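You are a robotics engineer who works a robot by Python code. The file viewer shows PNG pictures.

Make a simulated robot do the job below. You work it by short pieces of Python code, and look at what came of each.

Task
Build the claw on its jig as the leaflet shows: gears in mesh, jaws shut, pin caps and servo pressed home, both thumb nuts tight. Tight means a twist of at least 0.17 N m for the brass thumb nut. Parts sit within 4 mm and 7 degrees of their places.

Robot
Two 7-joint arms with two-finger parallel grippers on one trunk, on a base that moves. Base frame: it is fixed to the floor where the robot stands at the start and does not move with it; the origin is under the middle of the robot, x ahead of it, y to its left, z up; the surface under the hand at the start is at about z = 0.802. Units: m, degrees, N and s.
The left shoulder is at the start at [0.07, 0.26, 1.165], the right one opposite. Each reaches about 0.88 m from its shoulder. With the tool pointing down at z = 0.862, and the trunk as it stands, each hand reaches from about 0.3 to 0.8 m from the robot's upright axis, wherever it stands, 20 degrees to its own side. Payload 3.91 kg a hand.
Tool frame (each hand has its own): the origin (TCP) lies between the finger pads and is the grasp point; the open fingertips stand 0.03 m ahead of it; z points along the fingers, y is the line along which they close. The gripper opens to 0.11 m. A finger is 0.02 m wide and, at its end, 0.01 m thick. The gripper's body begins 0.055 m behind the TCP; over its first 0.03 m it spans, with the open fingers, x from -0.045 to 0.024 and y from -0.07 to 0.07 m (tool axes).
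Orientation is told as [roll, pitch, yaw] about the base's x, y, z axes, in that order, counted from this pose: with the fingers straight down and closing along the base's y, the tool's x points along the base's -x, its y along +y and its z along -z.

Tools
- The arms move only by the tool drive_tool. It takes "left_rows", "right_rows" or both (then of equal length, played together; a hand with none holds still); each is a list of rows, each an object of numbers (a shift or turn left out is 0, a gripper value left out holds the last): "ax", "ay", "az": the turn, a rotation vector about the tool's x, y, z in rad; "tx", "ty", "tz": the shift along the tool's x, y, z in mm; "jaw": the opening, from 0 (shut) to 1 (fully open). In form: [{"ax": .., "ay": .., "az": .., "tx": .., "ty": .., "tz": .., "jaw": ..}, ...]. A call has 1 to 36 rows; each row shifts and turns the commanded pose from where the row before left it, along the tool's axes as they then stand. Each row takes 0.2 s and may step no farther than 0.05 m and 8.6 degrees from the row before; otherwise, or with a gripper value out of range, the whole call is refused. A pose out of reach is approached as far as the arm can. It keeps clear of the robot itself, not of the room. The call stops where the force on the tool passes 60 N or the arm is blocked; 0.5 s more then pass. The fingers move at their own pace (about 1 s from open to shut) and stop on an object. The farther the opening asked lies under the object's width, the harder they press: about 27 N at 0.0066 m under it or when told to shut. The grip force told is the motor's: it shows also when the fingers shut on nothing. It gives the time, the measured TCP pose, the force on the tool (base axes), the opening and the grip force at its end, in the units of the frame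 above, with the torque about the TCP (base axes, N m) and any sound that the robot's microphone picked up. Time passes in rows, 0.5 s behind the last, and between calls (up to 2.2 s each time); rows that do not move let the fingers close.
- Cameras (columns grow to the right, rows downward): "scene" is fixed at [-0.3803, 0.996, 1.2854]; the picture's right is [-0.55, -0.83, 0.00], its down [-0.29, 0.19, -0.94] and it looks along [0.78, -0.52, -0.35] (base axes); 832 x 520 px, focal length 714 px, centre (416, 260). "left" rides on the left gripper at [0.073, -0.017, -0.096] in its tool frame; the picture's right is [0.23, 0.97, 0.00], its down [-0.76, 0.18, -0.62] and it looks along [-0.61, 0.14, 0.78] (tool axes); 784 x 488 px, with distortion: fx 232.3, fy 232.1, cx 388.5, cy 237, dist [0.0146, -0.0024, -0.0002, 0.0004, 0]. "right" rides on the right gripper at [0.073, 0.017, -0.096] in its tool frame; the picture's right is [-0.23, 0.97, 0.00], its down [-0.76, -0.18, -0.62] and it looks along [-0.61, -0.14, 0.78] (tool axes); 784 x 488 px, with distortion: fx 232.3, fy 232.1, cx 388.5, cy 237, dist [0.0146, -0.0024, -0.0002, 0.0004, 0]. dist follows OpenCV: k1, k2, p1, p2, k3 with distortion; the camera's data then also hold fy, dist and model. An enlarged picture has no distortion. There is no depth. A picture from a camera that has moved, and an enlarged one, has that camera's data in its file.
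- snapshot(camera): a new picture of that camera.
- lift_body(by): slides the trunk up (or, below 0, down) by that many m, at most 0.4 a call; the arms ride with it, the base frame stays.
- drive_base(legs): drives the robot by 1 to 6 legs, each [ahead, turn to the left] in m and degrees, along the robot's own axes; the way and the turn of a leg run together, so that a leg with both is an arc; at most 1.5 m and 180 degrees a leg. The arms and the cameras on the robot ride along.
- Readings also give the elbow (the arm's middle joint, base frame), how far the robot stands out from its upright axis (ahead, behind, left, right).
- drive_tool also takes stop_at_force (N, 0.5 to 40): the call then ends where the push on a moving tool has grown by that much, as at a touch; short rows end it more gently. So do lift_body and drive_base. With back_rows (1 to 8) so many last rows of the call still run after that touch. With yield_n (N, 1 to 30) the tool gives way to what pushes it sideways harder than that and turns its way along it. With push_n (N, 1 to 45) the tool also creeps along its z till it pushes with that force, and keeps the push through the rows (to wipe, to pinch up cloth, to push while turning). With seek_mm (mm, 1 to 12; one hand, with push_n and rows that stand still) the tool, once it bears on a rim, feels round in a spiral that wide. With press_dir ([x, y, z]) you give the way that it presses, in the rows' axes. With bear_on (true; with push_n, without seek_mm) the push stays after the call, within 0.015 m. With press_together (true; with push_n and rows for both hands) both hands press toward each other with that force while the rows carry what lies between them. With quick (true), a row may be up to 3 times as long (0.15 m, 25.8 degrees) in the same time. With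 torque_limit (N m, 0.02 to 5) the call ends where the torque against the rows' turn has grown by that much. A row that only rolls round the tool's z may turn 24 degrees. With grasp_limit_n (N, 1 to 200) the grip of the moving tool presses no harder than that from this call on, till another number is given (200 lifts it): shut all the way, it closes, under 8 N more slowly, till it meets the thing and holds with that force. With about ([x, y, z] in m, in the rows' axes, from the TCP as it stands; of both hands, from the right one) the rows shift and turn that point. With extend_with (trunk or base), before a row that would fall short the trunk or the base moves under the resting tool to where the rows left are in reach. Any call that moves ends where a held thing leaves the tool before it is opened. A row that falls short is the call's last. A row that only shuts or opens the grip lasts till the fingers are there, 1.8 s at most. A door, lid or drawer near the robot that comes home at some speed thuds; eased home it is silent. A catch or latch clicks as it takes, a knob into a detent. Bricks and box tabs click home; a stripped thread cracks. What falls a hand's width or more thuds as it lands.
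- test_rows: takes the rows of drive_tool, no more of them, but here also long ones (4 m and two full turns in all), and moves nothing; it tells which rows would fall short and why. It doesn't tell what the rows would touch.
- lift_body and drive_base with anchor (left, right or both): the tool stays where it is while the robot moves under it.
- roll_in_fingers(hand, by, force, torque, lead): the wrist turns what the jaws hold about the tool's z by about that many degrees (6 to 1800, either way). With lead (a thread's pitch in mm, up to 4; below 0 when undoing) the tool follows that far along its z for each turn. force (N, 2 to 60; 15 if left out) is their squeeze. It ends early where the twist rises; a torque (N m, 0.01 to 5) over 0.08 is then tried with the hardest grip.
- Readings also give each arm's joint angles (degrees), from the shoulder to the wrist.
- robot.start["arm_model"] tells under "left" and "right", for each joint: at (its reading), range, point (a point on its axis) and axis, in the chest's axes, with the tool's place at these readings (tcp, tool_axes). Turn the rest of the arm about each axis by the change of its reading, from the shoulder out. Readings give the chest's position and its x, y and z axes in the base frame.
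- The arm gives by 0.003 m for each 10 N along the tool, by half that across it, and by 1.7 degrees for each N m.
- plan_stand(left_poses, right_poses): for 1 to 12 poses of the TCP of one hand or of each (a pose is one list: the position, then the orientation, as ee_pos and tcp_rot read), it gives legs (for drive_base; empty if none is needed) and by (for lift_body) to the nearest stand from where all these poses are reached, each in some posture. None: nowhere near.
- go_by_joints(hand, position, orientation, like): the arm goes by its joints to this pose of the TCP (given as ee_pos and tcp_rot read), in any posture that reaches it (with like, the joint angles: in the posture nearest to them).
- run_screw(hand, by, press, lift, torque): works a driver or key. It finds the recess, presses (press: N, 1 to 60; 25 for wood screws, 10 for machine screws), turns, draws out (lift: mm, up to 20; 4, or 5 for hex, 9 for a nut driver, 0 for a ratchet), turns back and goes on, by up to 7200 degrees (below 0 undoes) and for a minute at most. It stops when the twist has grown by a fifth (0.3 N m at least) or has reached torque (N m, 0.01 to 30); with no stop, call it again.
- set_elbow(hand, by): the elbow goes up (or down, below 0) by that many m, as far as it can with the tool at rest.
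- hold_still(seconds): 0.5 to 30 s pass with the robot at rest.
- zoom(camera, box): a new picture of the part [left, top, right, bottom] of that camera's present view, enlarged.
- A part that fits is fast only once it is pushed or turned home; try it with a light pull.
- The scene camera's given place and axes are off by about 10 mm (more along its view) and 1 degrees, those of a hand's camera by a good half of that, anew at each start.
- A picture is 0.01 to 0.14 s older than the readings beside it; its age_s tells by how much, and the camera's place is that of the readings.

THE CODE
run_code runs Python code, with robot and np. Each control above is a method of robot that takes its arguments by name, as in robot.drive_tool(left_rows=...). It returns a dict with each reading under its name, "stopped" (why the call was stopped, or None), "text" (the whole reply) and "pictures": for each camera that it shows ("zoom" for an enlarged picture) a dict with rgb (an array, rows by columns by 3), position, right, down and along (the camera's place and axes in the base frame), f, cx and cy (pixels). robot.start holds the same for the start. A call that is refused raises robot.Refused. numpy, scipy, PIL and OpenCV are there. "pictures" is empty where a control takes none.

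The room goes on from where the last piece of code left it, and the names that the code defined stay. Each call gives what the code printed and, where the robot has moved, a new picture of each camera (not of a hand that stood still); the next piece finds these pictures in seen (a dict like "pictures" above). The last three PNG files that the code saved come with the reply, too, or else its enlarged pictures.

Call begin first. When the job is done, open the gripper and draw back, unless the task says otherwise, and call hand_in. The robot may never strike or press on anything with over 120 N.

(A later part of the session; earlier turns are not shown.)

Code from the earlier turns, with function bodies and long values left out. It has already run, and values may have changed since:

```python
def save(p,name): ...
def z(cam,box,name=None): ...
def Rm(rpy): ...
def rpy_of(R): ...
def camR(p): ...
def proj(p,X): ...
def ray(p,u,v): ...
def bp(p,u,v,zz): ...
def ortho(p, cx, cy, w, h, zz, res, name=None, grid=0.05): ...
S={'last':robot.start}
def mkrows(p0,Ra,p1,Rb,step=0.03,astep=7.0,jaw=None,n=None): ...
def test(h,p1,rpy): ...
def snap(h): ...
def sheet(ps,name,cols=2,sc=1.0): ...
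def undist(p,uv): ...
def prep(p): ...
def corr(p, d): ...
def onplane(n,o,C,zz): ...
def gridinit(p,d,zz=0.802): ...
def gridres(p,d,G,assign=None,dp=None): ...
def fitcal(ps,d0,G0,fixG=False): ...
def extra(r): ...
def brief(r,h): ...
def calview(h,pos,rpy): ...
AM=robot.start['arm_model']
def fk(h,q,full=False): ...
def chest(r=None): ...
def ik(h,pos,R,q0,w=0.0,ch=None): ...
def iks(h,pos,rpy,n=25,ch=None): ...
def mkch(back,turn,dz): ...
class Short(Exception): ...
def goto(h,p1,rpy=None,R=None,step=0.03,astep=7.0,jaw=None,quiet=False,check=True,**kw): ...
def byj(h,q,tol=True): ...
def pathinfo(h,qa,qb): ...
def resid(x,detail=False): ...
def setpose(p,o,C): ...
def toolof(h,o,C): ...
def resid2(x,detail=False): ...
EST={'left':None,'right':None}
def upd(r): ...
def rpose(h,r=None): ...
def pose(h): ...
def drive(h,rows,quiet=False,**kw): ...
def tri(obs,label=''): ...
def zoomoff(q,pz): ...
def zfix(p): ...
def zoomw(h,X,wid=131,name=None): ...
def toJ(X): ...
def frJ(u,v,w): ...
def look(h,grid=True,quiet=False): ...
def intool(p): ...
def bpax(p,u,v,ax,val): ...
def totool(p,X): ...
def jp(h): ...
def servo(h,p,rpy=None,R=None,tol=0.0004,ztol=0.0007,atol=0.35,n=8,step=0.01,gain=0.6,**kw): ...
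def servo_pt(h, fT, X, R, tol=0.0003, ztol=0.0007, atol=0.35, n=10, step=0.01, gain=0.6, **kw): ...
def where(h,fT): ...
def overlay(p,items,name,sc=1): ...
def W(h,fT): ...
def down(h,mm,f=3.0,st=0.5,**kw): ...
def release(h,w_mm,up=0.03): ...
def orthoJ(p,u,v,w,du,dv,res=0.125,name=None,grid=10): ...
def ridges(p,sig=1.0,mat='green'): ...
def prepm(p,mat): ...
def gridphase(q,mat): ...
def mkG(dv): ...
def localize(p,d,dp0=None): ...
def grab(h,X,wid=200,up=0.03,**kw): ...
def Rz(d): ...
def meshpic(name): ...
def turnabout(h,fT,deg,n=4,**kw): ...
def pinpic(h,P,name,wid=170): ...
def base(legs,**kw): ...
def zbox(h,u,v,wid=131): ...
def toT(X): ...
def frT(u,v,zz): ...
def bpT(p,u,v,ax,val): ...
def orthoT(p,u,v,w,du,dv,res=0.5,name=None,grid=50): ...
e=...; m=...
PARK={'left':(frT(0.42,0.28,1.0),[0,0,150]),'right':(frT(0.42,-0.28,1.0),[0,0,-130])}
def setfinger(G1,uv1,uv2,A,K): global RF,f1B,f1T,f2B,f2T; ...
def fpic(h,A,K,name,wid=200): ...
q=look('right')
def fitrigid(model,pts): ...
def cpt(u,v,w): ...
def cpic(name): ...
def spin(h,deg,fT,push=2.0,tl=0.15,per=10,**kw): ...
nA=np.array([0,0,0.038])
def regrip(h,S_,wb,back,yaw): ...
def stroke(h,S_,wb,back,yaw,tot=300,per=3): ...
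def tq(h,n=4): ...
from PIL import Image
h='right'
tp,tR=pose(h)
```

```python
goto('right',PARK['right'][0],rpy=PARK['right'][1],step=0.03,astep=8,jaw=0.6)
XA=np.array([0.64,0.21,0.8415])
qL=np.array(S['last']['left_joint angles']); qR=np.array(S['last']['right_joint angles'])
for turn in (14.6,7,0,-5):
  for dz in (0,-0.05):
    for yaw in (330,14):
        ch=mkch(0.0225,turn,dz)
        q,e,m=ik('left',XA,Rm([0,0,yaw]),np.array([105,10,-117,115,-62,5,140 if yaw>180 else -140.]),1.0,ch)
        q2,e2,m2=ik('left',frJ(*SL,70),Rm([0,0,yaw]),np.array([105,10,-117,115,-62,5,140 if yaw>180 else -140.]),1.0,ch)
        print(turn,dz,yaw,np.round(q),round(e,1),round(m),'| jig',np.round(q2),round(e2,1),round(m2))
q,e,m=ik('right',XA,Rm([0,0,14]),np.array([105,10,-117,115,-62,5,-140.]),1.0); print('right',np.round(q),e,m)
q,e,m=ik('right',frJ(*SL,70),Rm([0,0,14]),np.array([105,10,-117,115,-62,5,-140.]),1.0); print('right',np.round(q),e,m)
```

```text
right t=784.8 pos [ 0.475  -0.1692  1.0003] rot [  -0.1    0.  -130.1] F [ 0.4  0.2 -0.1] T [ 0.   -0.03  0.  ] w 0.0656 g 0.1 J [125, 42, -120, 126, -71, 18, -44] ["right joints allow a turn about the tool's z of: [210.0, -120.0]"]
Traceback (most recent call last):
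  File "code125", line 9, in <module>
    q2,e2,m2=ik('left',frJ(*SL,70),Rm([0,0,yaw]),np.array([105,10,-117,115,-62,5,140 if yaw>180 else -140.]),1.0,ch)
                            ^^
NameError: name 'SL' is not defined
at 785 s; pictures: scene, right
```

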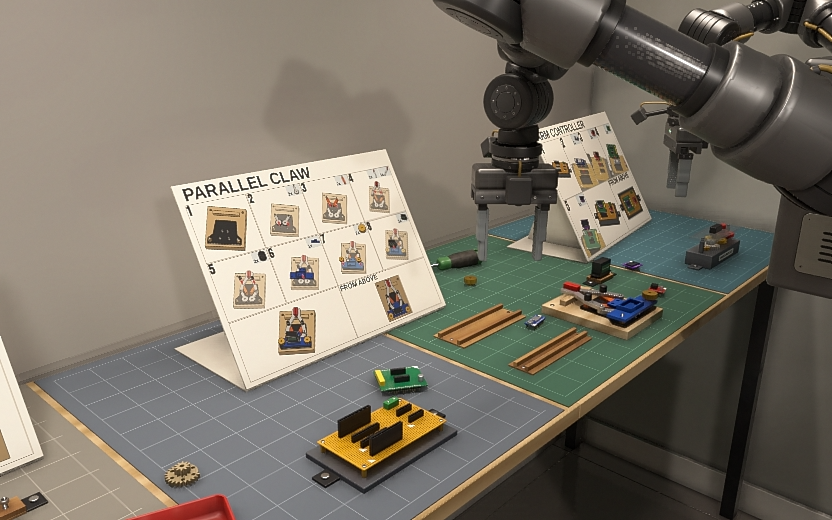

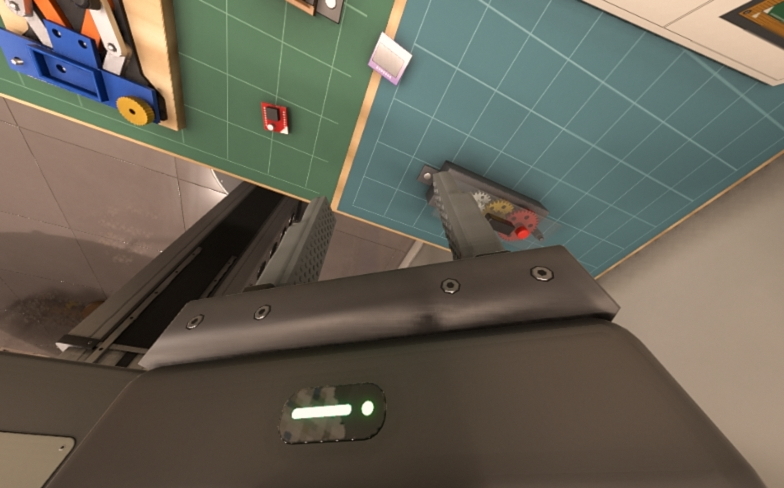

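```python
SL=(-7.93,48.2)
for turn in (14.6,7,0,-5):
  for dz in (0,-0.05):
    for yaw in (330,14):
        ch=mkch(0.0225,turn,dz)
        q,e,m=ik('left',XA,Rm([0,0,yaw]),np.array([105,10,-117,115,-62,5,140 if yaw>180 else -140.]),1.0,ch)
        q2,e2,m2=ik('left',frJ(*SL,70),Rm([0,0,yaw]),np.array([105,10,-117,115,-62,5,140 if yaw>180 else -140.]),1.0,ch)
        print(turn,dz,yaw,np.round(q),round(e,1),round(m),'| jig',np.round(q2),round(e2,1),round(m2))
q,e,m=ik('right',XA,Rm([0,0,14]),np.array([105,10,-117,115,-62,5,-140.]),1.0); print('right',np.round(q),e,m)
q,e,m=ik('right',frJ(*SL,70),Rm([0,0,14]),np.array([105,10,-117,115,-62,5,-140.]),1.0); print('right',np.round(q),e,m)
print(AM['left']['range'])
```

```text
14.6 0 330 [  90.  -18. -147.   25.  -55.   49.  106.] 15.6 0 | jig [ 104.    2. -113.  123.  -64.   -0.  163.] 0.0 9
14.6 0 14 [ 105.  -11. -147.   64.  -32.   31. -172.] 82.9 0 | jig [ 106.    1. -116.  123.  -60.    0. -152.] 0.0 20
14.6 -0.05 330 [  96.  -18. -147.   27.  -57.   53.  105.] 12.3 0 | jig [ 111.    3. -110.  126.  -62.    7.  165.] 0.0 7
14.6 -0.05 14 [ 110.  -10. -147.   65.  -31.   35. -172.] 76.7 0 | jig [ 113.    3. -113.  126.  -59.    7. -150.] 0.0 18
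7 0 330 [  91.   -7. -133.   31.  -65.   37.   99.] 0.0 14 | jig [ 105.    8. -116.  130.  -63.   -3.  171.] 0.0 1
7 0 14 [ 106.   -2. -147.   71.  -34.   27. -172.] 70.7 0 | jig [ 105.    8. -116.  130.  -62.   -3. -145.] 0.0 14
7 -0.05 330 [  97.   -6. -132.   36.  -68.   38.  100.] 0.0 15 | jig [ 135.  -10. -147.  133.  -16.    4.  172.] 2.3 0
7 -0.05 14 [ 111.   -1. -147.   72.  -34.   31. -172.] 66.4 0 | jig [ 113.    9. -114.  133.  -60.    4. -143.] 0.0 11
0 0 330 [  94.   10. -122.   52.  -67.   22.  105.] 0.0 17 | jig [ 123.   -0. -147.  136.  -26.   -7.  172.] 11.3 0
0 0 14 [ 107.    7. -147.   77.  -37.   23. -172.] 62.0 0 | jig [ 106.   13. -118.  137.  -62.   -6. -138.] 0.0 7
0 -0.05 330 [ 100.   10. -124.   56.  -68.   26.  108.] 0.0 16 | jig [ 133.    0. -147.  138.  -22.    0.  172.] 13.8 0
0 -0.05 14 [ 113.    7. -147.   79.  -38.   27. -172.] 59.2 0 | jig [ 114.   14. -116.  139.  -60.    2. -136.] 0.0 5
-5 0 330 [  96.   20. -120.   63.  -67.   17.  110.] 0.0 17 | jig [ 121.    7. -147.  139.  -30.  -10.  172.] 19.6 0
-5 0 14 [ 108.   13. -147.   82.  -39.   20. -172.] 57.4 0 | jig [ 106.   17. -121.  142.  -61.   -9. -133.] 0.0 2
-5 -0.05 330 [ 102.   20. -123.   66.  -68.   22.  113.] 0.0 16 | jig [ 131.    8. -147.  142.  -27.   -2.  172.] 22.8 0
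-5 -0.05 14 [ 114.   14. -147.   85.  -40.   24. -172.] 55.4 0 | jig [ 119.   16. -123.  144.  -54.   -1. -132.] 0.0 0
right [ 101.  -18. -147.   53.  -33.   36. -172.] 72.62879197566012 2.842170943040401e-14
right [ 104.  -11. -112.  109.  -62.    5. -150.] 0.0040591865461542444 11.592639354444
[[-66.0, 170.0], [-23.0, 147.0], [-147.0, 147.0], [2.0, 144.0], [-84.0, 84.0], [-115.0, 115.0], [-172.0, 172.0]]
at 785 s; pictures: none, as the robot has not moved
```

```python
base([[0,-12.0]])
h='left'
look(h)
print(pose(h)[0], rpy_of(pose(h)[1]), S['last']['left_joint angles'])
# swing yaw 138 -> 240 -> 330 over the jig area at safe height
goto(h,frT(0.48,0.12,0.99),rpy=[0,0,240],step=0.03,astep=8,jaw=0.42)
goto(h,np.array([0.60,0.20,0.95]),rpy=[0,0,345],step=0.03,astep=8)
look(h); a=zoomw(h,np.array([0.64,0.21,0.81]),160,'a.png')
```

```text
[-0.0203, -0.0091, 3.0] [0.532, 0.284, 0.555, 0.568] []
grid n 2326 rms 0.10 sd 0.04 tool [0.4076 0.2904 1.0005] [ -0.33  -0.13 138.06] minus reading mm [0.84 0.57 0.1 ]
[0.4076 0.2904 1.0005] [ -0.3332  -0.1297 138.0569] [123.9, 38.8, -118.5, 124.9, -70.7, 17.6, -52.5]
left t=789.2 pos [0.4362 0.2321 0.9899] rot [  -0.1    0.  -120. ] F [-0.3 -0.6 -0.8] T [0.03 0.03 0.  ] w 0.0459 g 0.0 J [117, 30, -112, 118, -72, 17, 52] ["left joints allow a turn about the tool's z of: [220.0, -120.0]"]
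left t=792.4 pos [0.6011 0.1994 0.9507] rot [ -0.2   0.2 -15.2] F [ 0.   0.1 -0.1] T [0.   0.03 0.02] w 0.0459 g 0.0 J [106, 12, -117, 68, -74, 24, 128] ["left joints allow a turn about the tool's z of: [320.0, -50.0]"]
grid n 3634 rms 0.09 sd 0.02 tool [0.5999 0.2006 0.9509] [ -0.21   0.19 -15.17] minus reading mm [-1.15  1.17  0.17]
at 792 s; pictures: scene, right, left, a.png
```

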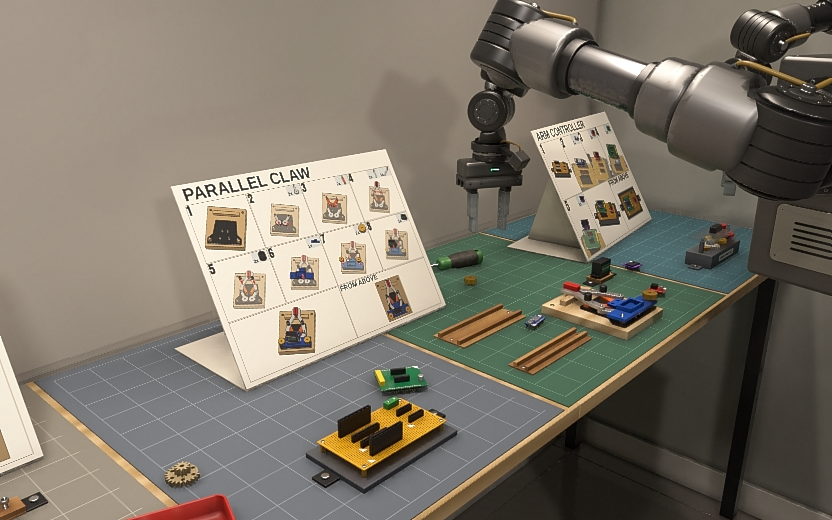

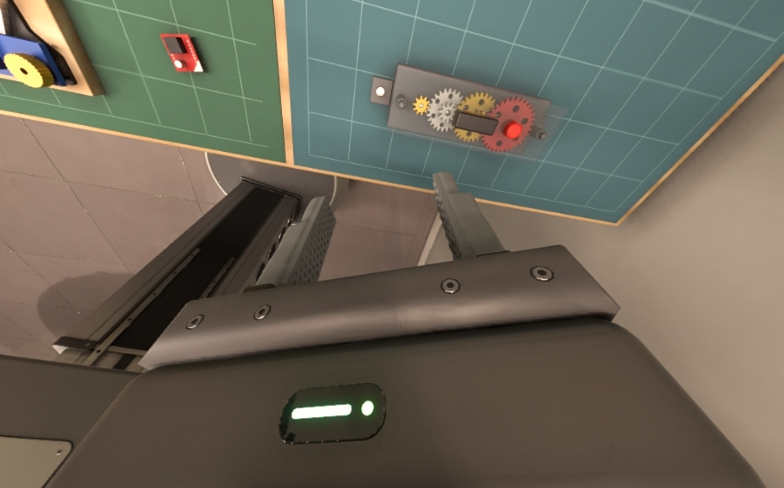

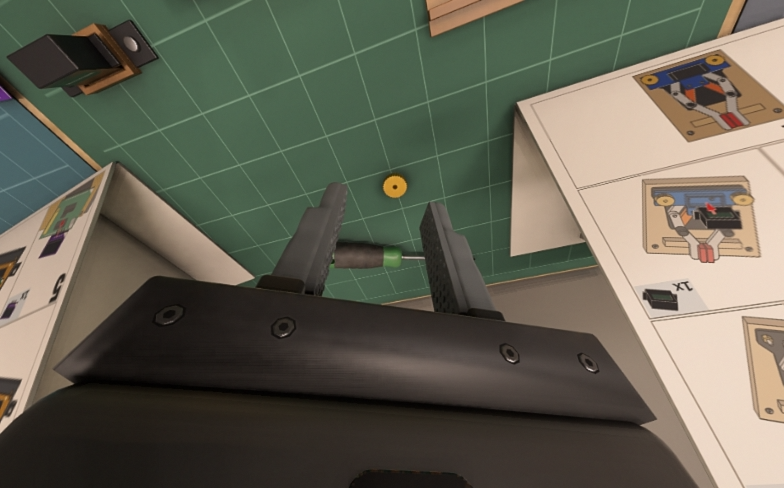

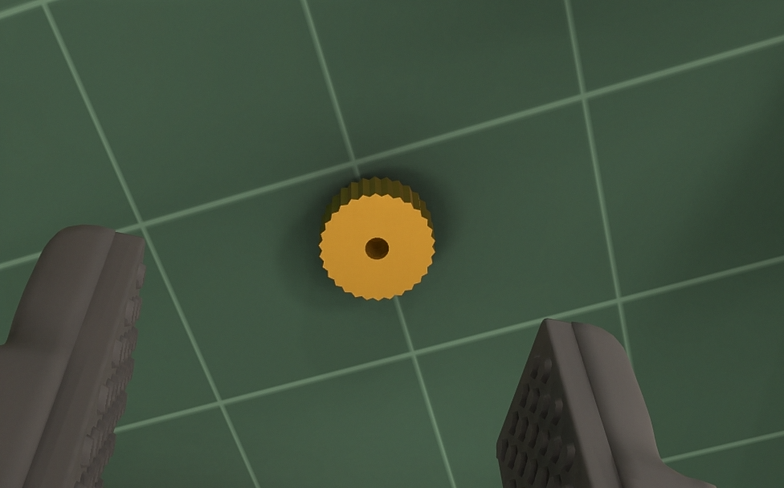

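```python
h='left'
XA=bp(a,377,248,0.8025+0.0139); print(XA)
R=Rm([0,0,345])
goto(h,np.array([XA[0],XA[1],0.875]),R=R,step=0.015,jaw=0.36)
look(h); a=zoomw(h,XA,131,'a.png'); print(proj(a,XA))
```

```text
[0.6372 0.2067 0.8164]
left t=794.1 pos [0.6371 0.208  0.8752] rot [  0.1  -0.3 -15. ] F [ 0.3  0.  -1.1] T [ 0.01  0.02 -0.01] w 0.0389 g 0.2 J [97, 6, -122, 50, -69, 25, 119] ["left joints allow a turn about the tool's z of: [310.0, -60.0]"]
grid n 3517 rms 0.09 sd 0.01 tool [0.6378 0.2073 0.875 ] [  0.08  -0.26 -15.08] minus reading mm [ 0.69 -0.69 -0.18]
[396.4497 246.4085]
at 794 s; pictures: scene, left, a.png
```

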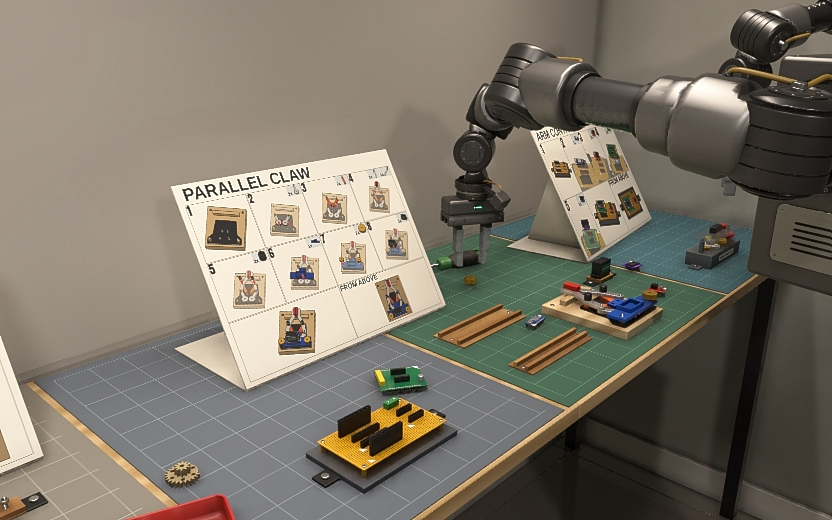

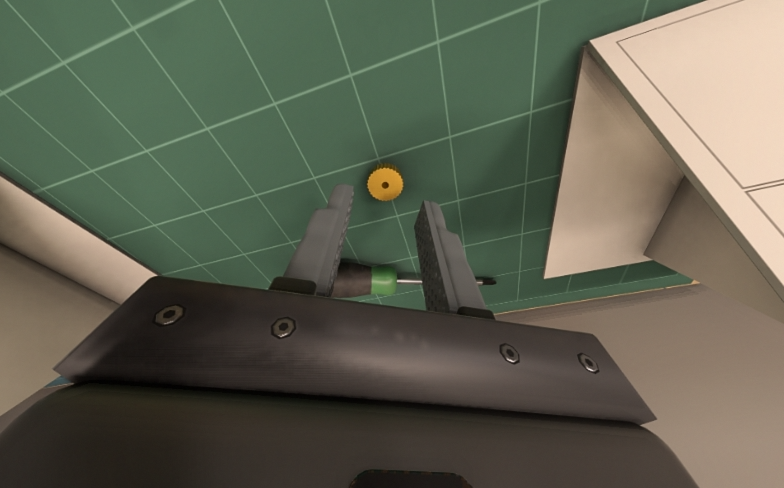

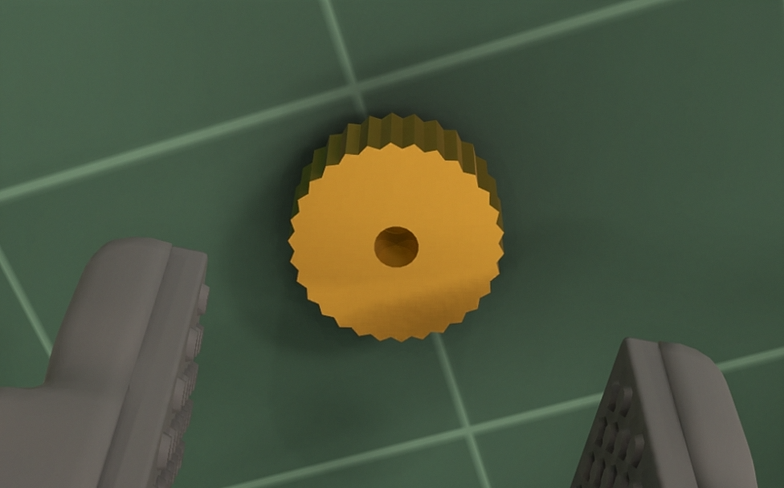

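```python
h='left'
servo(h,[XA[0],XA[1],0.855],R=R,tol=0.0005,ztol=0.001,step=0.006)
servo(h,[XA[0],XA[1],0.8405],R=R,tol=0.0003,ztol=0.0004,step=0.003)
G1,G2=grab(h,XA,wid=131,up=0.03)
print(totool(G1,XA), proj(G1,XA))
```

```text
servo 8 err mm [ 0.43 -0.06  0.12] deg [ 0.04 -0.29 -0.1 ] F [0.9, 0.8, 0.4] w 0.0389
servo 5 err mm [0.16 0.19 0.38] deg [0.02 0.12 0.09] F [-0.1, 0.4, 0.2] w 0.0389
left t=803.6 pos [0.6373 0.2073 0.8399] rot [ -0.2  -0.5 -14.9] F [0.8 0.1 1. ] T [0.   0.   0.04] w 0.0238 g 27.0 J [95, 5, -127, 50, -63, 26, 122] ["left joints allow a turn about the tool's z of: [310.0, -70.0]"]
grid n 3413 rms 0.09 sd 0.01 tool [0.6371 0.2067 0.8405] [ -0.16  -0.35 -14.92] minus reading mm [-0.21 -0.59  0.56]
left t=805.7 pos [0.6358 0.2072 0.8703] rot [ -0.2  -0.5 -14.9] F [ 0.6  0.3 -0.6] T [-0.02  0.01  0.02] w 0.0238 g 27.0 J [98, 6, -126, 52, -65, 27, 122] ["left joints allow a turn about the tool's z of: [310.0, -60.0]"]
grid n 3481 rms 0.09 sd 0.01 tool [0.6366 0.2075 0.8704] [ -0.17  -0.37 -14.9 ] minus reading mm [0.84 0.32 0.07]
[0.     0.0001 0.0241] [394.0871 244.6442]
at 806 s; pictures: scene, left, a.png, b.png
```

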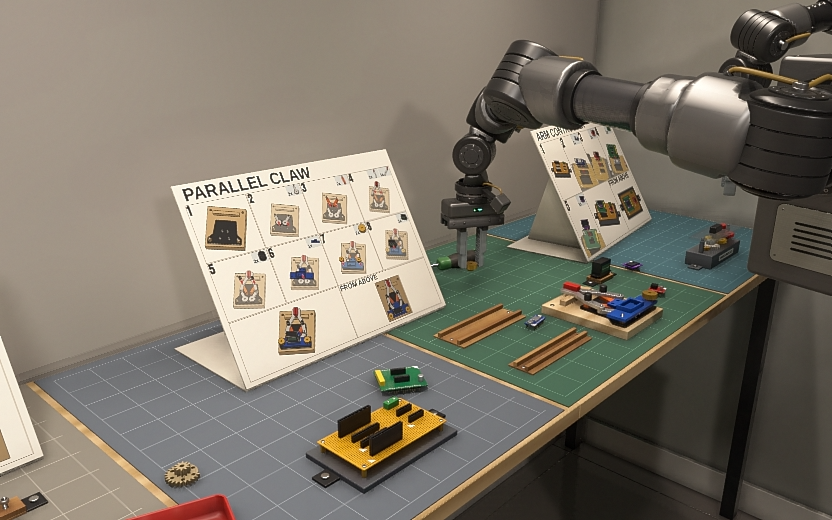

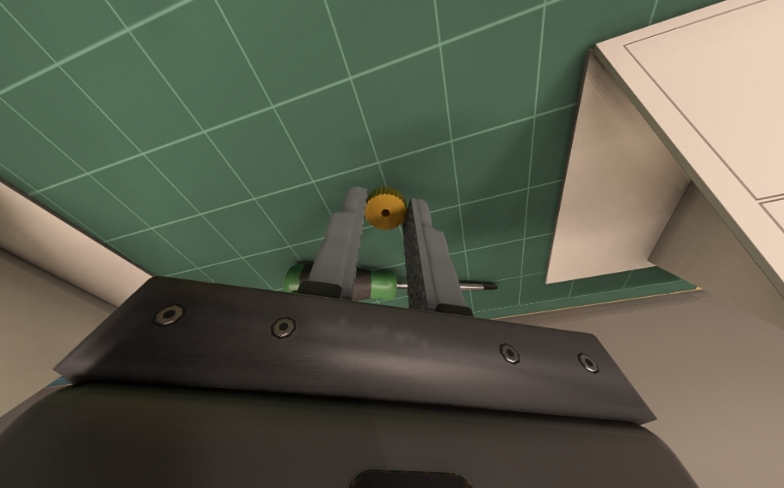

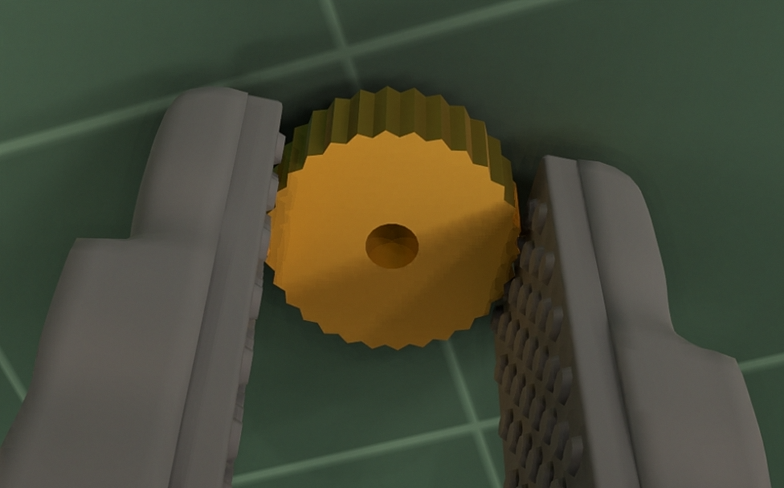

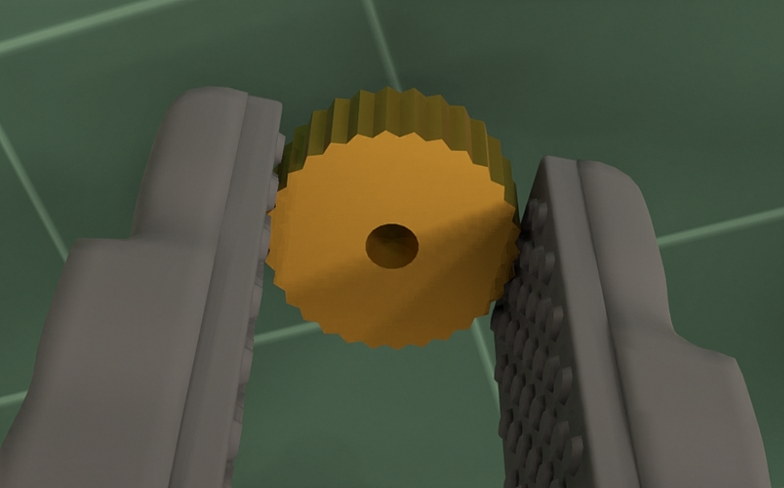

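```python
h='left'
Xt=bp(G1,391.5,246,0.8164); Xb=Xt.copy(); Xb[2]=0.8025
fN=totool(G1,Xb); print('fN',fN*1e3)
RN=G1['tool'][1].copy()
tp,tR=pose(h)
goto(h,tp+[-0.02,0,0.07],R=tR,step=0.015)
goto(h,frT(0.45,0.0,0.95),rpy=[0,0,290],step=0.025,astep=7)
base([[0,11.6]])
look(h)
goto(h,frJ(SL[0],SL[1],38+65),rpy=[0,0,250],step=0.02,astep=7)
look(h); s1=zoomw(h,frJ(*SL,35),131,'a.png'); print(proj(s1,frJ(*SL,35)),proj(s1,frJ(*SL,38)))
```

```text
fN [-0.0891 -0.0908 37.9664]
left t=807.1 pos [0.6153 0.2071 0.9392] rot [  0.   0. -15.] F [-0.3  0.7  0.2] T [-0.01  0.    0.02] w 0.0238 g 26.7 J [105, 10, -120, 63, -72, 26, 125] ["left joints allow a turn about the tool's z of: [310.0, -50.0]"]
left t=809.5 pos [0.4373 0.1109 0.9501] rot [  0.3  -0.2 -70.2] F [-0.6 -0.2 -0.5] T [ 0.    0.05 -0.02] w 0.0238 g 27.0 J [112, 12, -111, 112, -67, 14, 115] ["left joints allow a turn about the tool's z of: [290.0, -60.0]"]
[-0.0203, -0.0067, 14.4] [0.531, 0.284, 0.381, 0.57] []
grid n 2819 rms 0.11 sd 0.02 tool [0.4058 0.1989 0.9507] [  0.27  -0.2  -58.62] minus reading mm [0.78 0.12 0.15]
left t=813.2 pos [0.3218 0.135  0.9051] rot [   0.     0.  -110.2] F [1.1 0.3 0.2] T [-0.01 -0.01  0.  ] w 0.0238 g 26.7 J [108, 3, -111, 126, -64, 3, 86] ["left joints allow a turn about the tool's z of: [260.0, -80.0]"]
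grid n 2807 rms 0.12 sd 0.01 tool [0.3229 0.1344 0.9055] [   0.03   -0.06 -110.17] minus reading mm [ 1.09 -0.6   0.37]
[393.2807 244.6466] [393.1981 255.2283]
at 813 s; pictures: scene, right, left, a.png
```

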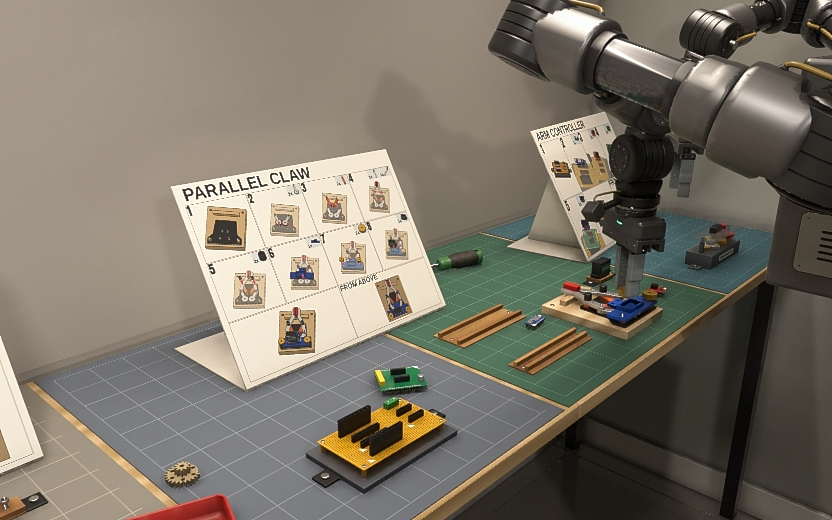

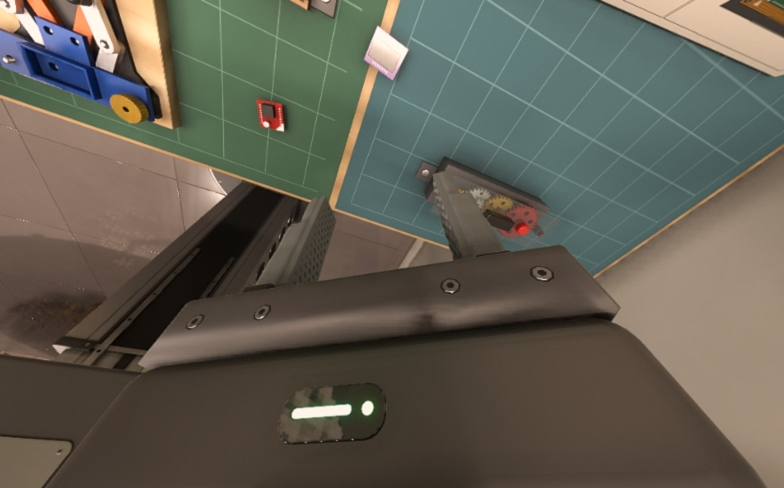

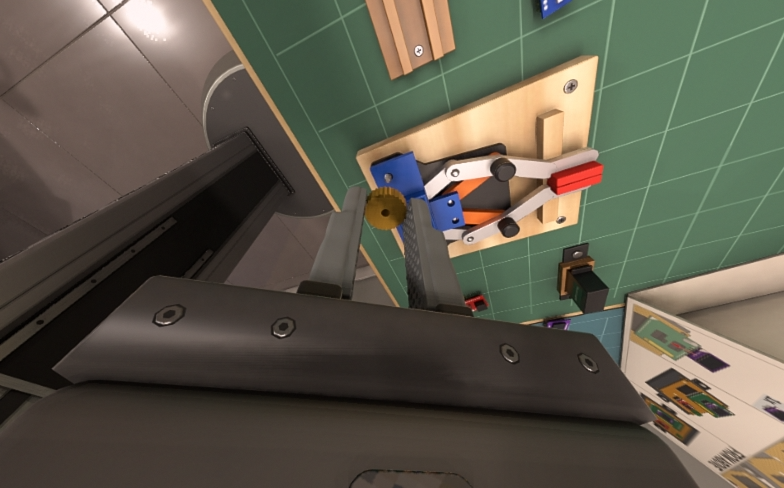

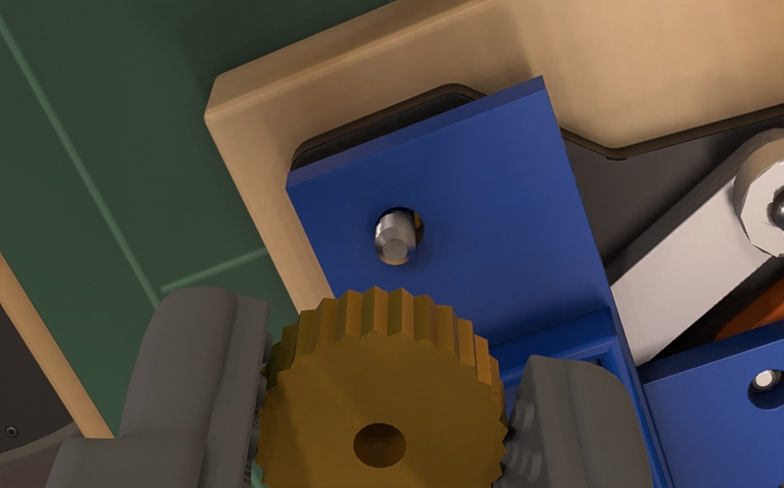

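```python
h='left'
goto(h,frJ(SL[0],SL[1],38+65),rpy=[0,0,320],step=0.02,astep=7)
look(h); s2=zoomw(h,frJ(*SL,36.5),131,'a.png'); print(proj(s2,frJ(*SL,36.5)),proj(s1,frJ(*SL,36.5)))
def crop(p,u,v,r=40,k=8):
    return Image.fromarray(p['rgb'][int(v)-r:int(v)+r,int(u)-r:int(u)+r]).resize((2*r*k,2*r*k),Image.BICUBIC)
o=Image.new('RGB',(1280,640)); o.paste(crop(s1,395,245),(0,0)); o.paste(crop(s2,395,245),(640,0)); o.save('b.png')
```

```text
left t=815.8 pos [0.3233 0.1359 0.9039] rot [  0.    0.1 -40. ] F [-0.5  0.4 -0.6] T [-0.02  0.02  0.04] w 0.0238 g 26.9 J [106, 4, -109, 125, -66, 4, 155] ["left joints allow a turn about the tool's z of: [330.0, -10.0]"]
grid n 2676 rms 0.10 sd 0.01 tool [0.3253 0.1359 0.9051] [  0.04   0.06 -40.04] minus reading mm [ 2.01 -0.03  1.21]
[391.5654 246.8689] [393.2397 249.9002]
at 816 s; pictures: scene, left, a.png, b.png
```

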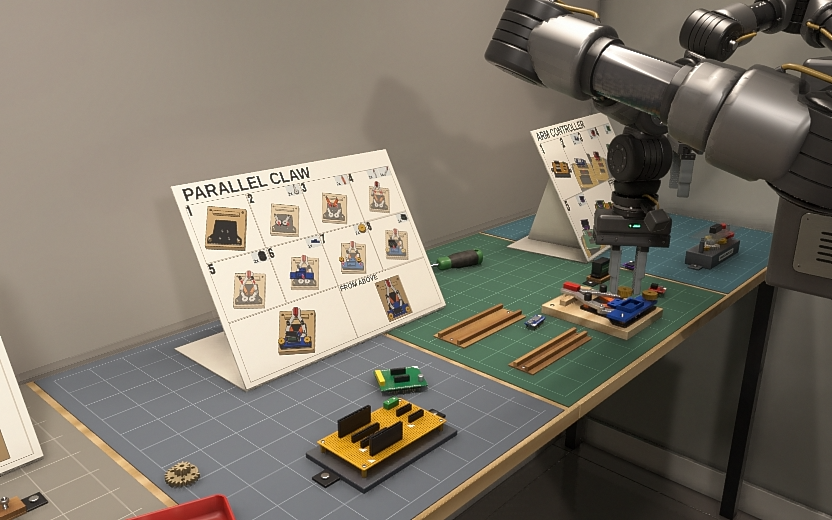

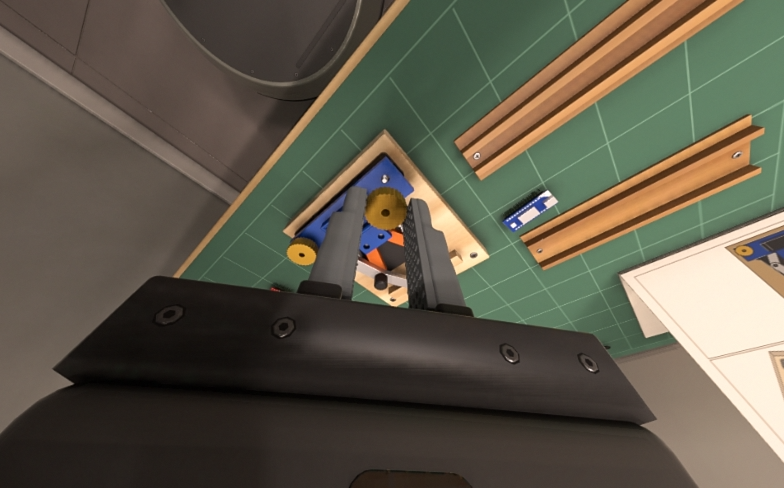

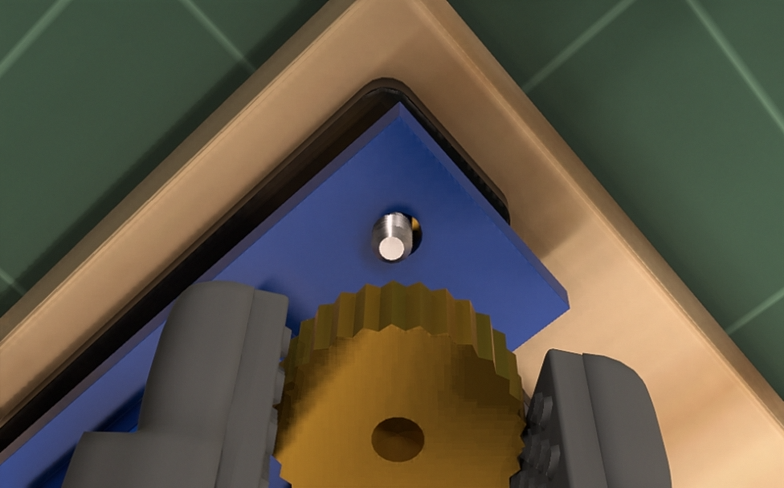

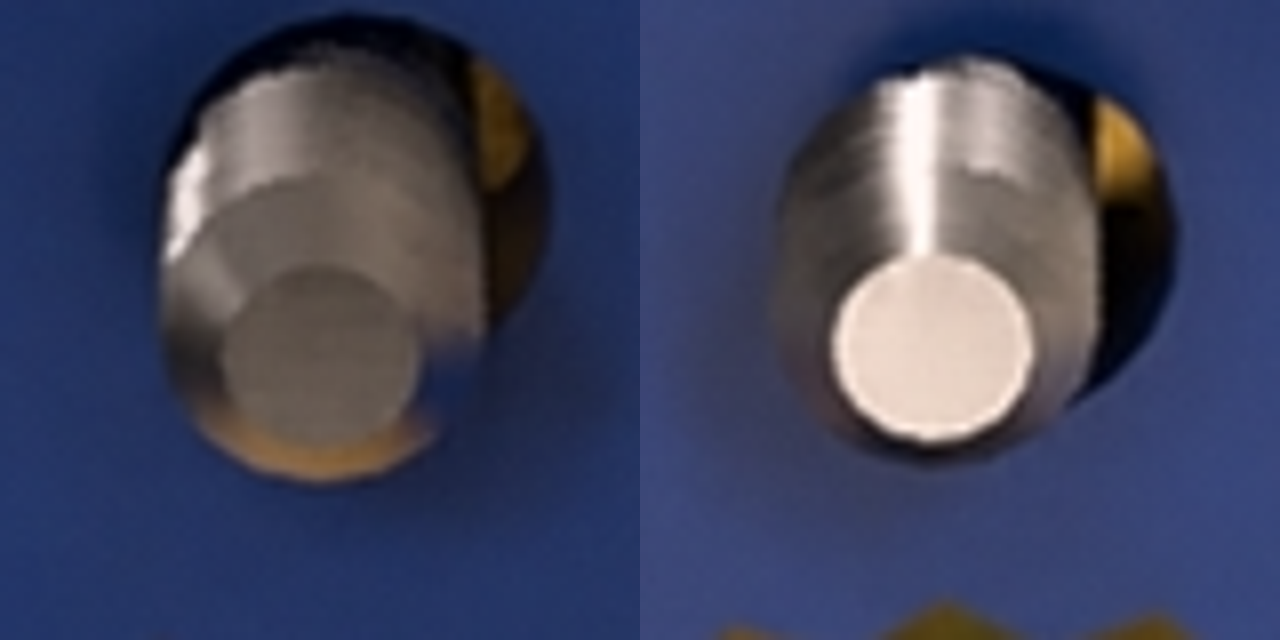

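```python
h='left'
p1=(s1,355+320/8-0.5,205+356/8-0.5); p2=(s2,355+(932-640)/8-0.5,205+348/8-0.5)
X=tri([p1,p2]); print(X)
X=X[0] if isinstance(X,tuple) else X
print(toJ(X)); 
for p in (p1,p2): print(toJ(bp(p[0],p[1],p[2],X[2])))
```

```text
[0.3242 0.1349 0.8387] err px [0.7 0.7]
[0.3242 0.135  0.8387]
[-7.7897 48.0334 36.1853]
[-7.7997 48.1187 36.1853]
[-7.7655 47.9509 36.1853]
at 816 s; pictures: none, as the robot has not moved
```

```python
h='left'
SL=(-7.82,48.07)
R=Rm([0,0,325])
RP=Rz(325-345)@RN
print(rpy_of(RP))
servo_pt(h,fN,frJ(*SL,42),RP,tol=0.0005,ztol=0.001,step=0.006,n=4)
servo_pt(h,fN,frJ(*SL,37.5),RP,tol=0.00025,ztol=0.0006,step=0.002)
r=down(h,4,f=3.0,st=0.5); print(where(h,fN), rpy_of(EST[h][1]))
a=zoomw(h,W(h,fN),160,'a.png'); b=z('scene',[570,265,680,334],'b.png')
```

```text
[ -0.1569  -0.3474 -34.9169]
servo_pt 4 err mm(J) [0.4  0.16 0.44] deg [ 0.16 -0.07  0.07] F [-0.1, 0.9, -1.0]
servo_pt 10 err mm(J) [-0.05  0.09 -0.16] deg [ 0.16 -0.08  0.05] F [0.3, -0.2, 0.6]
left t=825.8 pos [0.3226 0.1356 0.8753] rot [  0.   -0.3 -35. ] F [-1.  -1.1 -0.9] T [-0.02  0.    0.01] w 0.0238 g 26.8 J [103, 3, -112, 124, -65, -1, 159] ["left joints allow a turn about the tool's z of: [330.0, -10.0]", "stopped in row 8 (left hand): the force on the tool changed by as much as was asked; the commanded pose now lies on the row's line, as far along as the tool got"]
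[-7.69 47.96 34.91] [ -0.0369  -0.2957 -34.8486]
at 826 s; pictures: scene, left, a.png, b.png
```

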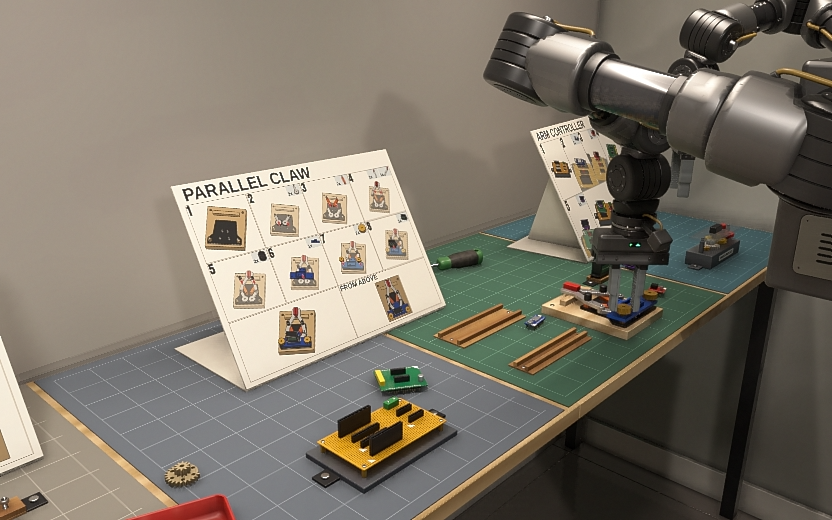

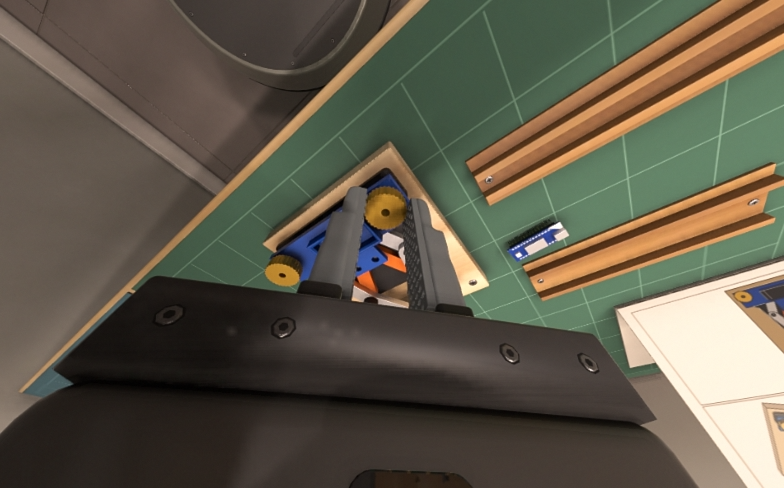

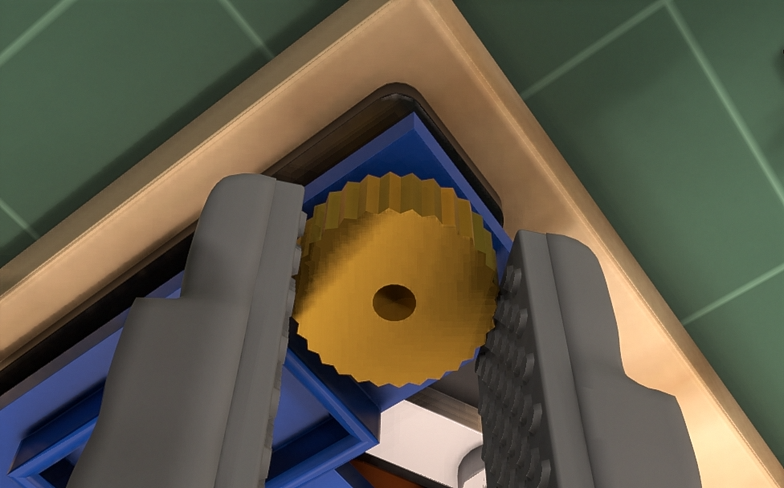

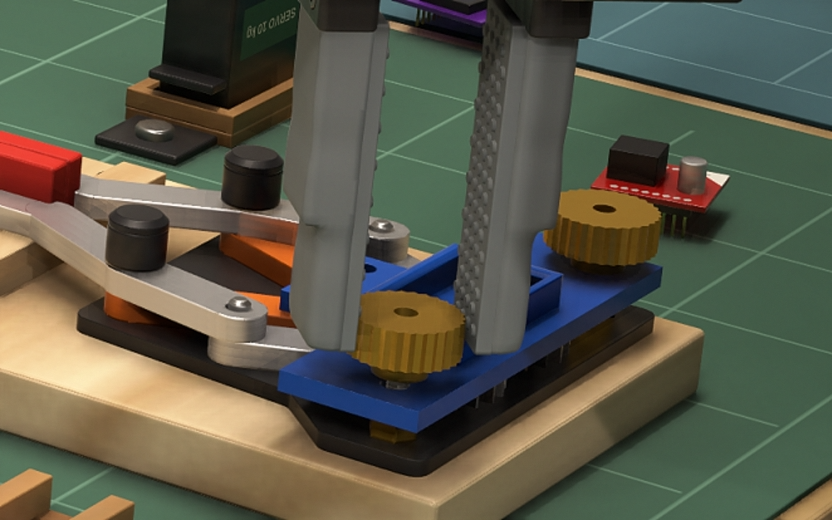

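```python
h='left'
for k in range(3):
    r=spin(h,100,fN,push=2.0,tl=0.11,per=3)
    if r['stopped']: break
a=zoomw(h,W(h,fN),160,'a.png'); b=z('scene',[570,265,680,334],'b.png')
```

```text
left t=833.0 pos [0.3231 0.1357 0.875 ] rot [   0.3   -0.3 -134.8] F [ 1.9 -1.5  1.1] T [0.02 0.03 0.  ] w 0.0238 g 26.9 J [104, 3, -113, 124, -64, 0, 59] ["left joints allow a turn about the tool's z of: [230.0, -110.0]"]
[-7.75 47.92 34.61] [   0.25   -0.31 -134.72]
left t=840.2 pos [0.324 0.134 0.874] rot [  0.1   0.4 125.5] F [ 1.5 -0.7  1.3] T [-0.09 -0.03  0.03] w 0.0238 g 27.4 J [105, 2, -114, 124, -62, -1, -40] ["left joints allow a turn about the tool's z of: [130.0, -210.0]"]
[-7.91 47.79 34.22] [  0.08   0.32 125.54]
left t=847.4 pos [0.3237 0.1341 0.8737] rot [-0.3  0.2 25.6] F [ 2.2 -1.9  1. ] T [-0.02 -0.03  0.05] w 0.0237 g 27.2 J [106, 2, -115, 124, -61, 0, -140] ["left joints allow a turn about the tool's z of: [30.0, -310.0]"]
[-7.82 48.01 34.04] [-0.27  0.23 25.67]
at 847 s; pictures: scene, left, a.png, b.png
```

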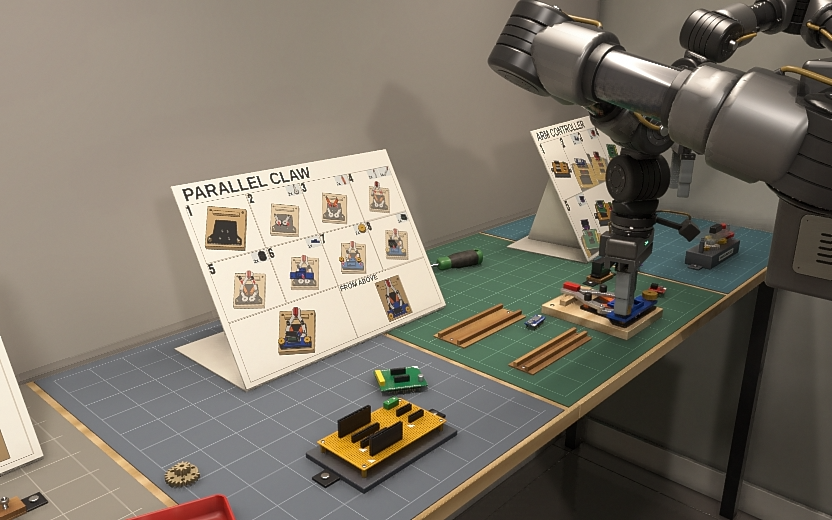

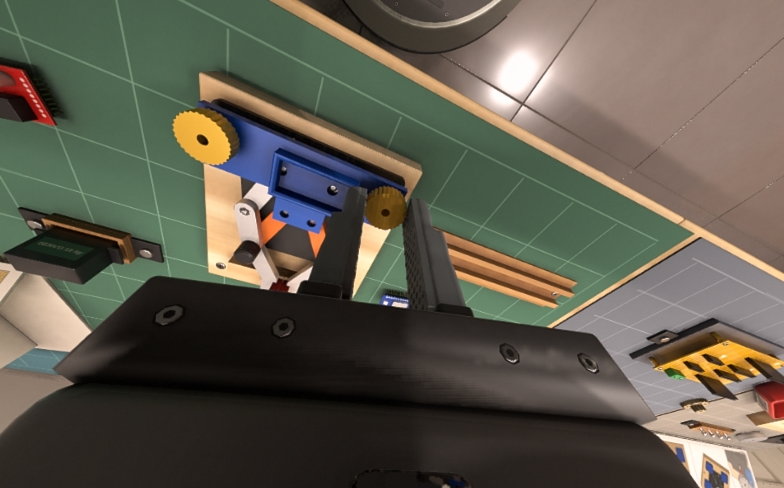

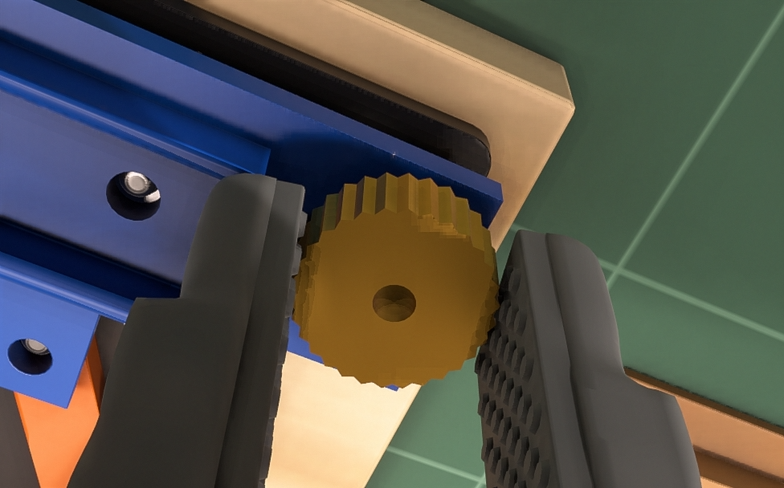

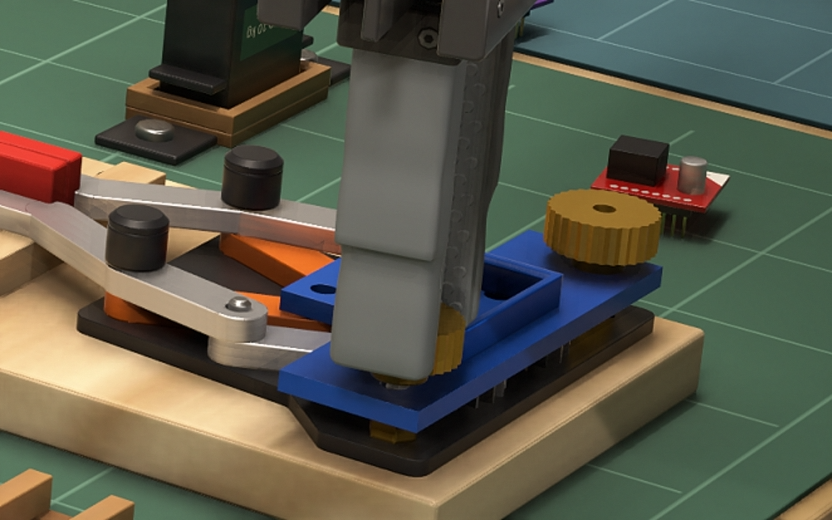

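```python
h='left'
tipT=np.array([0,0,0.030])
def regrip2(h,S_,wt,back,yaw,lift=2.0):
    drive(h,[dict(jaw=33/110)],quiet=True)
    n=int(np.ceil(back/20))
    rows=[dict(tz=-lift)]+[dict(az=float(-np.radians(back/n))) for _ in range(n)]
    drive(h,rows,quiet=True); look(h,quiet=True)
    servo_pt(h,tipT,frJ(*S_,wt),Rm([0,0,yaw]),tol=0.0004,ztol=0.00035,n=8,step=0.002)
    drive(h,[dict(jaw=0.0),{}],quiet=True); look(h,quiet=True); w=where(h,tipT); print('gripped, tips at',w,'width',S['last'][h+'_width']); return w[2]
def stroke2(h,S_,wt,back,yaw,tot=300,per=3,push=2.0):
    w0=regrip2(h,S_,wt,back,yaw)
    for k in range(3):
        r=spin(h,tot/3,tipT,push=push,tl=0.11,per=per)
        if r['stopped']: break
    return w0-where(h,tipT)[2], bool(r['stopped'])
wb=34.04
d,st=stroke2(h,SL,42.2,300,325); wb-=d; print('sink',d,'wb',wb,st)
b=z('scene',[570,265,680,334],'b.png')
```

```text
servo_pt 8 err mm(J) [-0.45  0.01 -0.27] deg [0.04 0.1  0.02] F [0.0, -0.3, 0.2]
gripped, tips at [-7.8  48.22 41.82] width 0.0241
left t=863.8 pos [0.3237 0.135  0.8741] rot [   0.1    0.1 -135.2] F [1.8 2.6 1.1] T [-0.01 -0.02  0.01] w 0.0241 g 27.1 J [102, 3, -110, 124, -67, -1, 59] ["left joints allow a turn about the tool's z of: [230.0, -110.0]"]
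[-7.59 47.91 41.5 ] [   0.07   -0.02 -135.21]
left t=871.0 pos [0.3237 0.1346 0.8738] rot [  0.2   0.1 124.9] F [-0.6  0.   0. ] T [ 0.01 -0.01  0.01] w 0.0235 g 27.6 J [103, 2, -112, 123, -65, 0, -41] ["left joints allow a turn about the tool's z of: [130.0, -210.0]"]
[-7.99 47.71 41.14] [  0.19  -0.08 124.93]
left t=878.2 pos [0.3239 0.1342 0.873 ] rot [-0.2  0.2 24.8] F [ 0.2 -0.3  3.3] T [ 0.02 -0.03  0.03] w 0.0235 g 27.2 J [104, 2, -114, 124, -63, -1, -141] ["left joints allow a turn about the tool's z of: [30.0, -310.0]"]
[-7.95 48.05 41.01] [-0.17  0.11 24.88]
sink 0.8100000000000023 wb 33.23 False
at 878 s; pictures: scene, b.png
```

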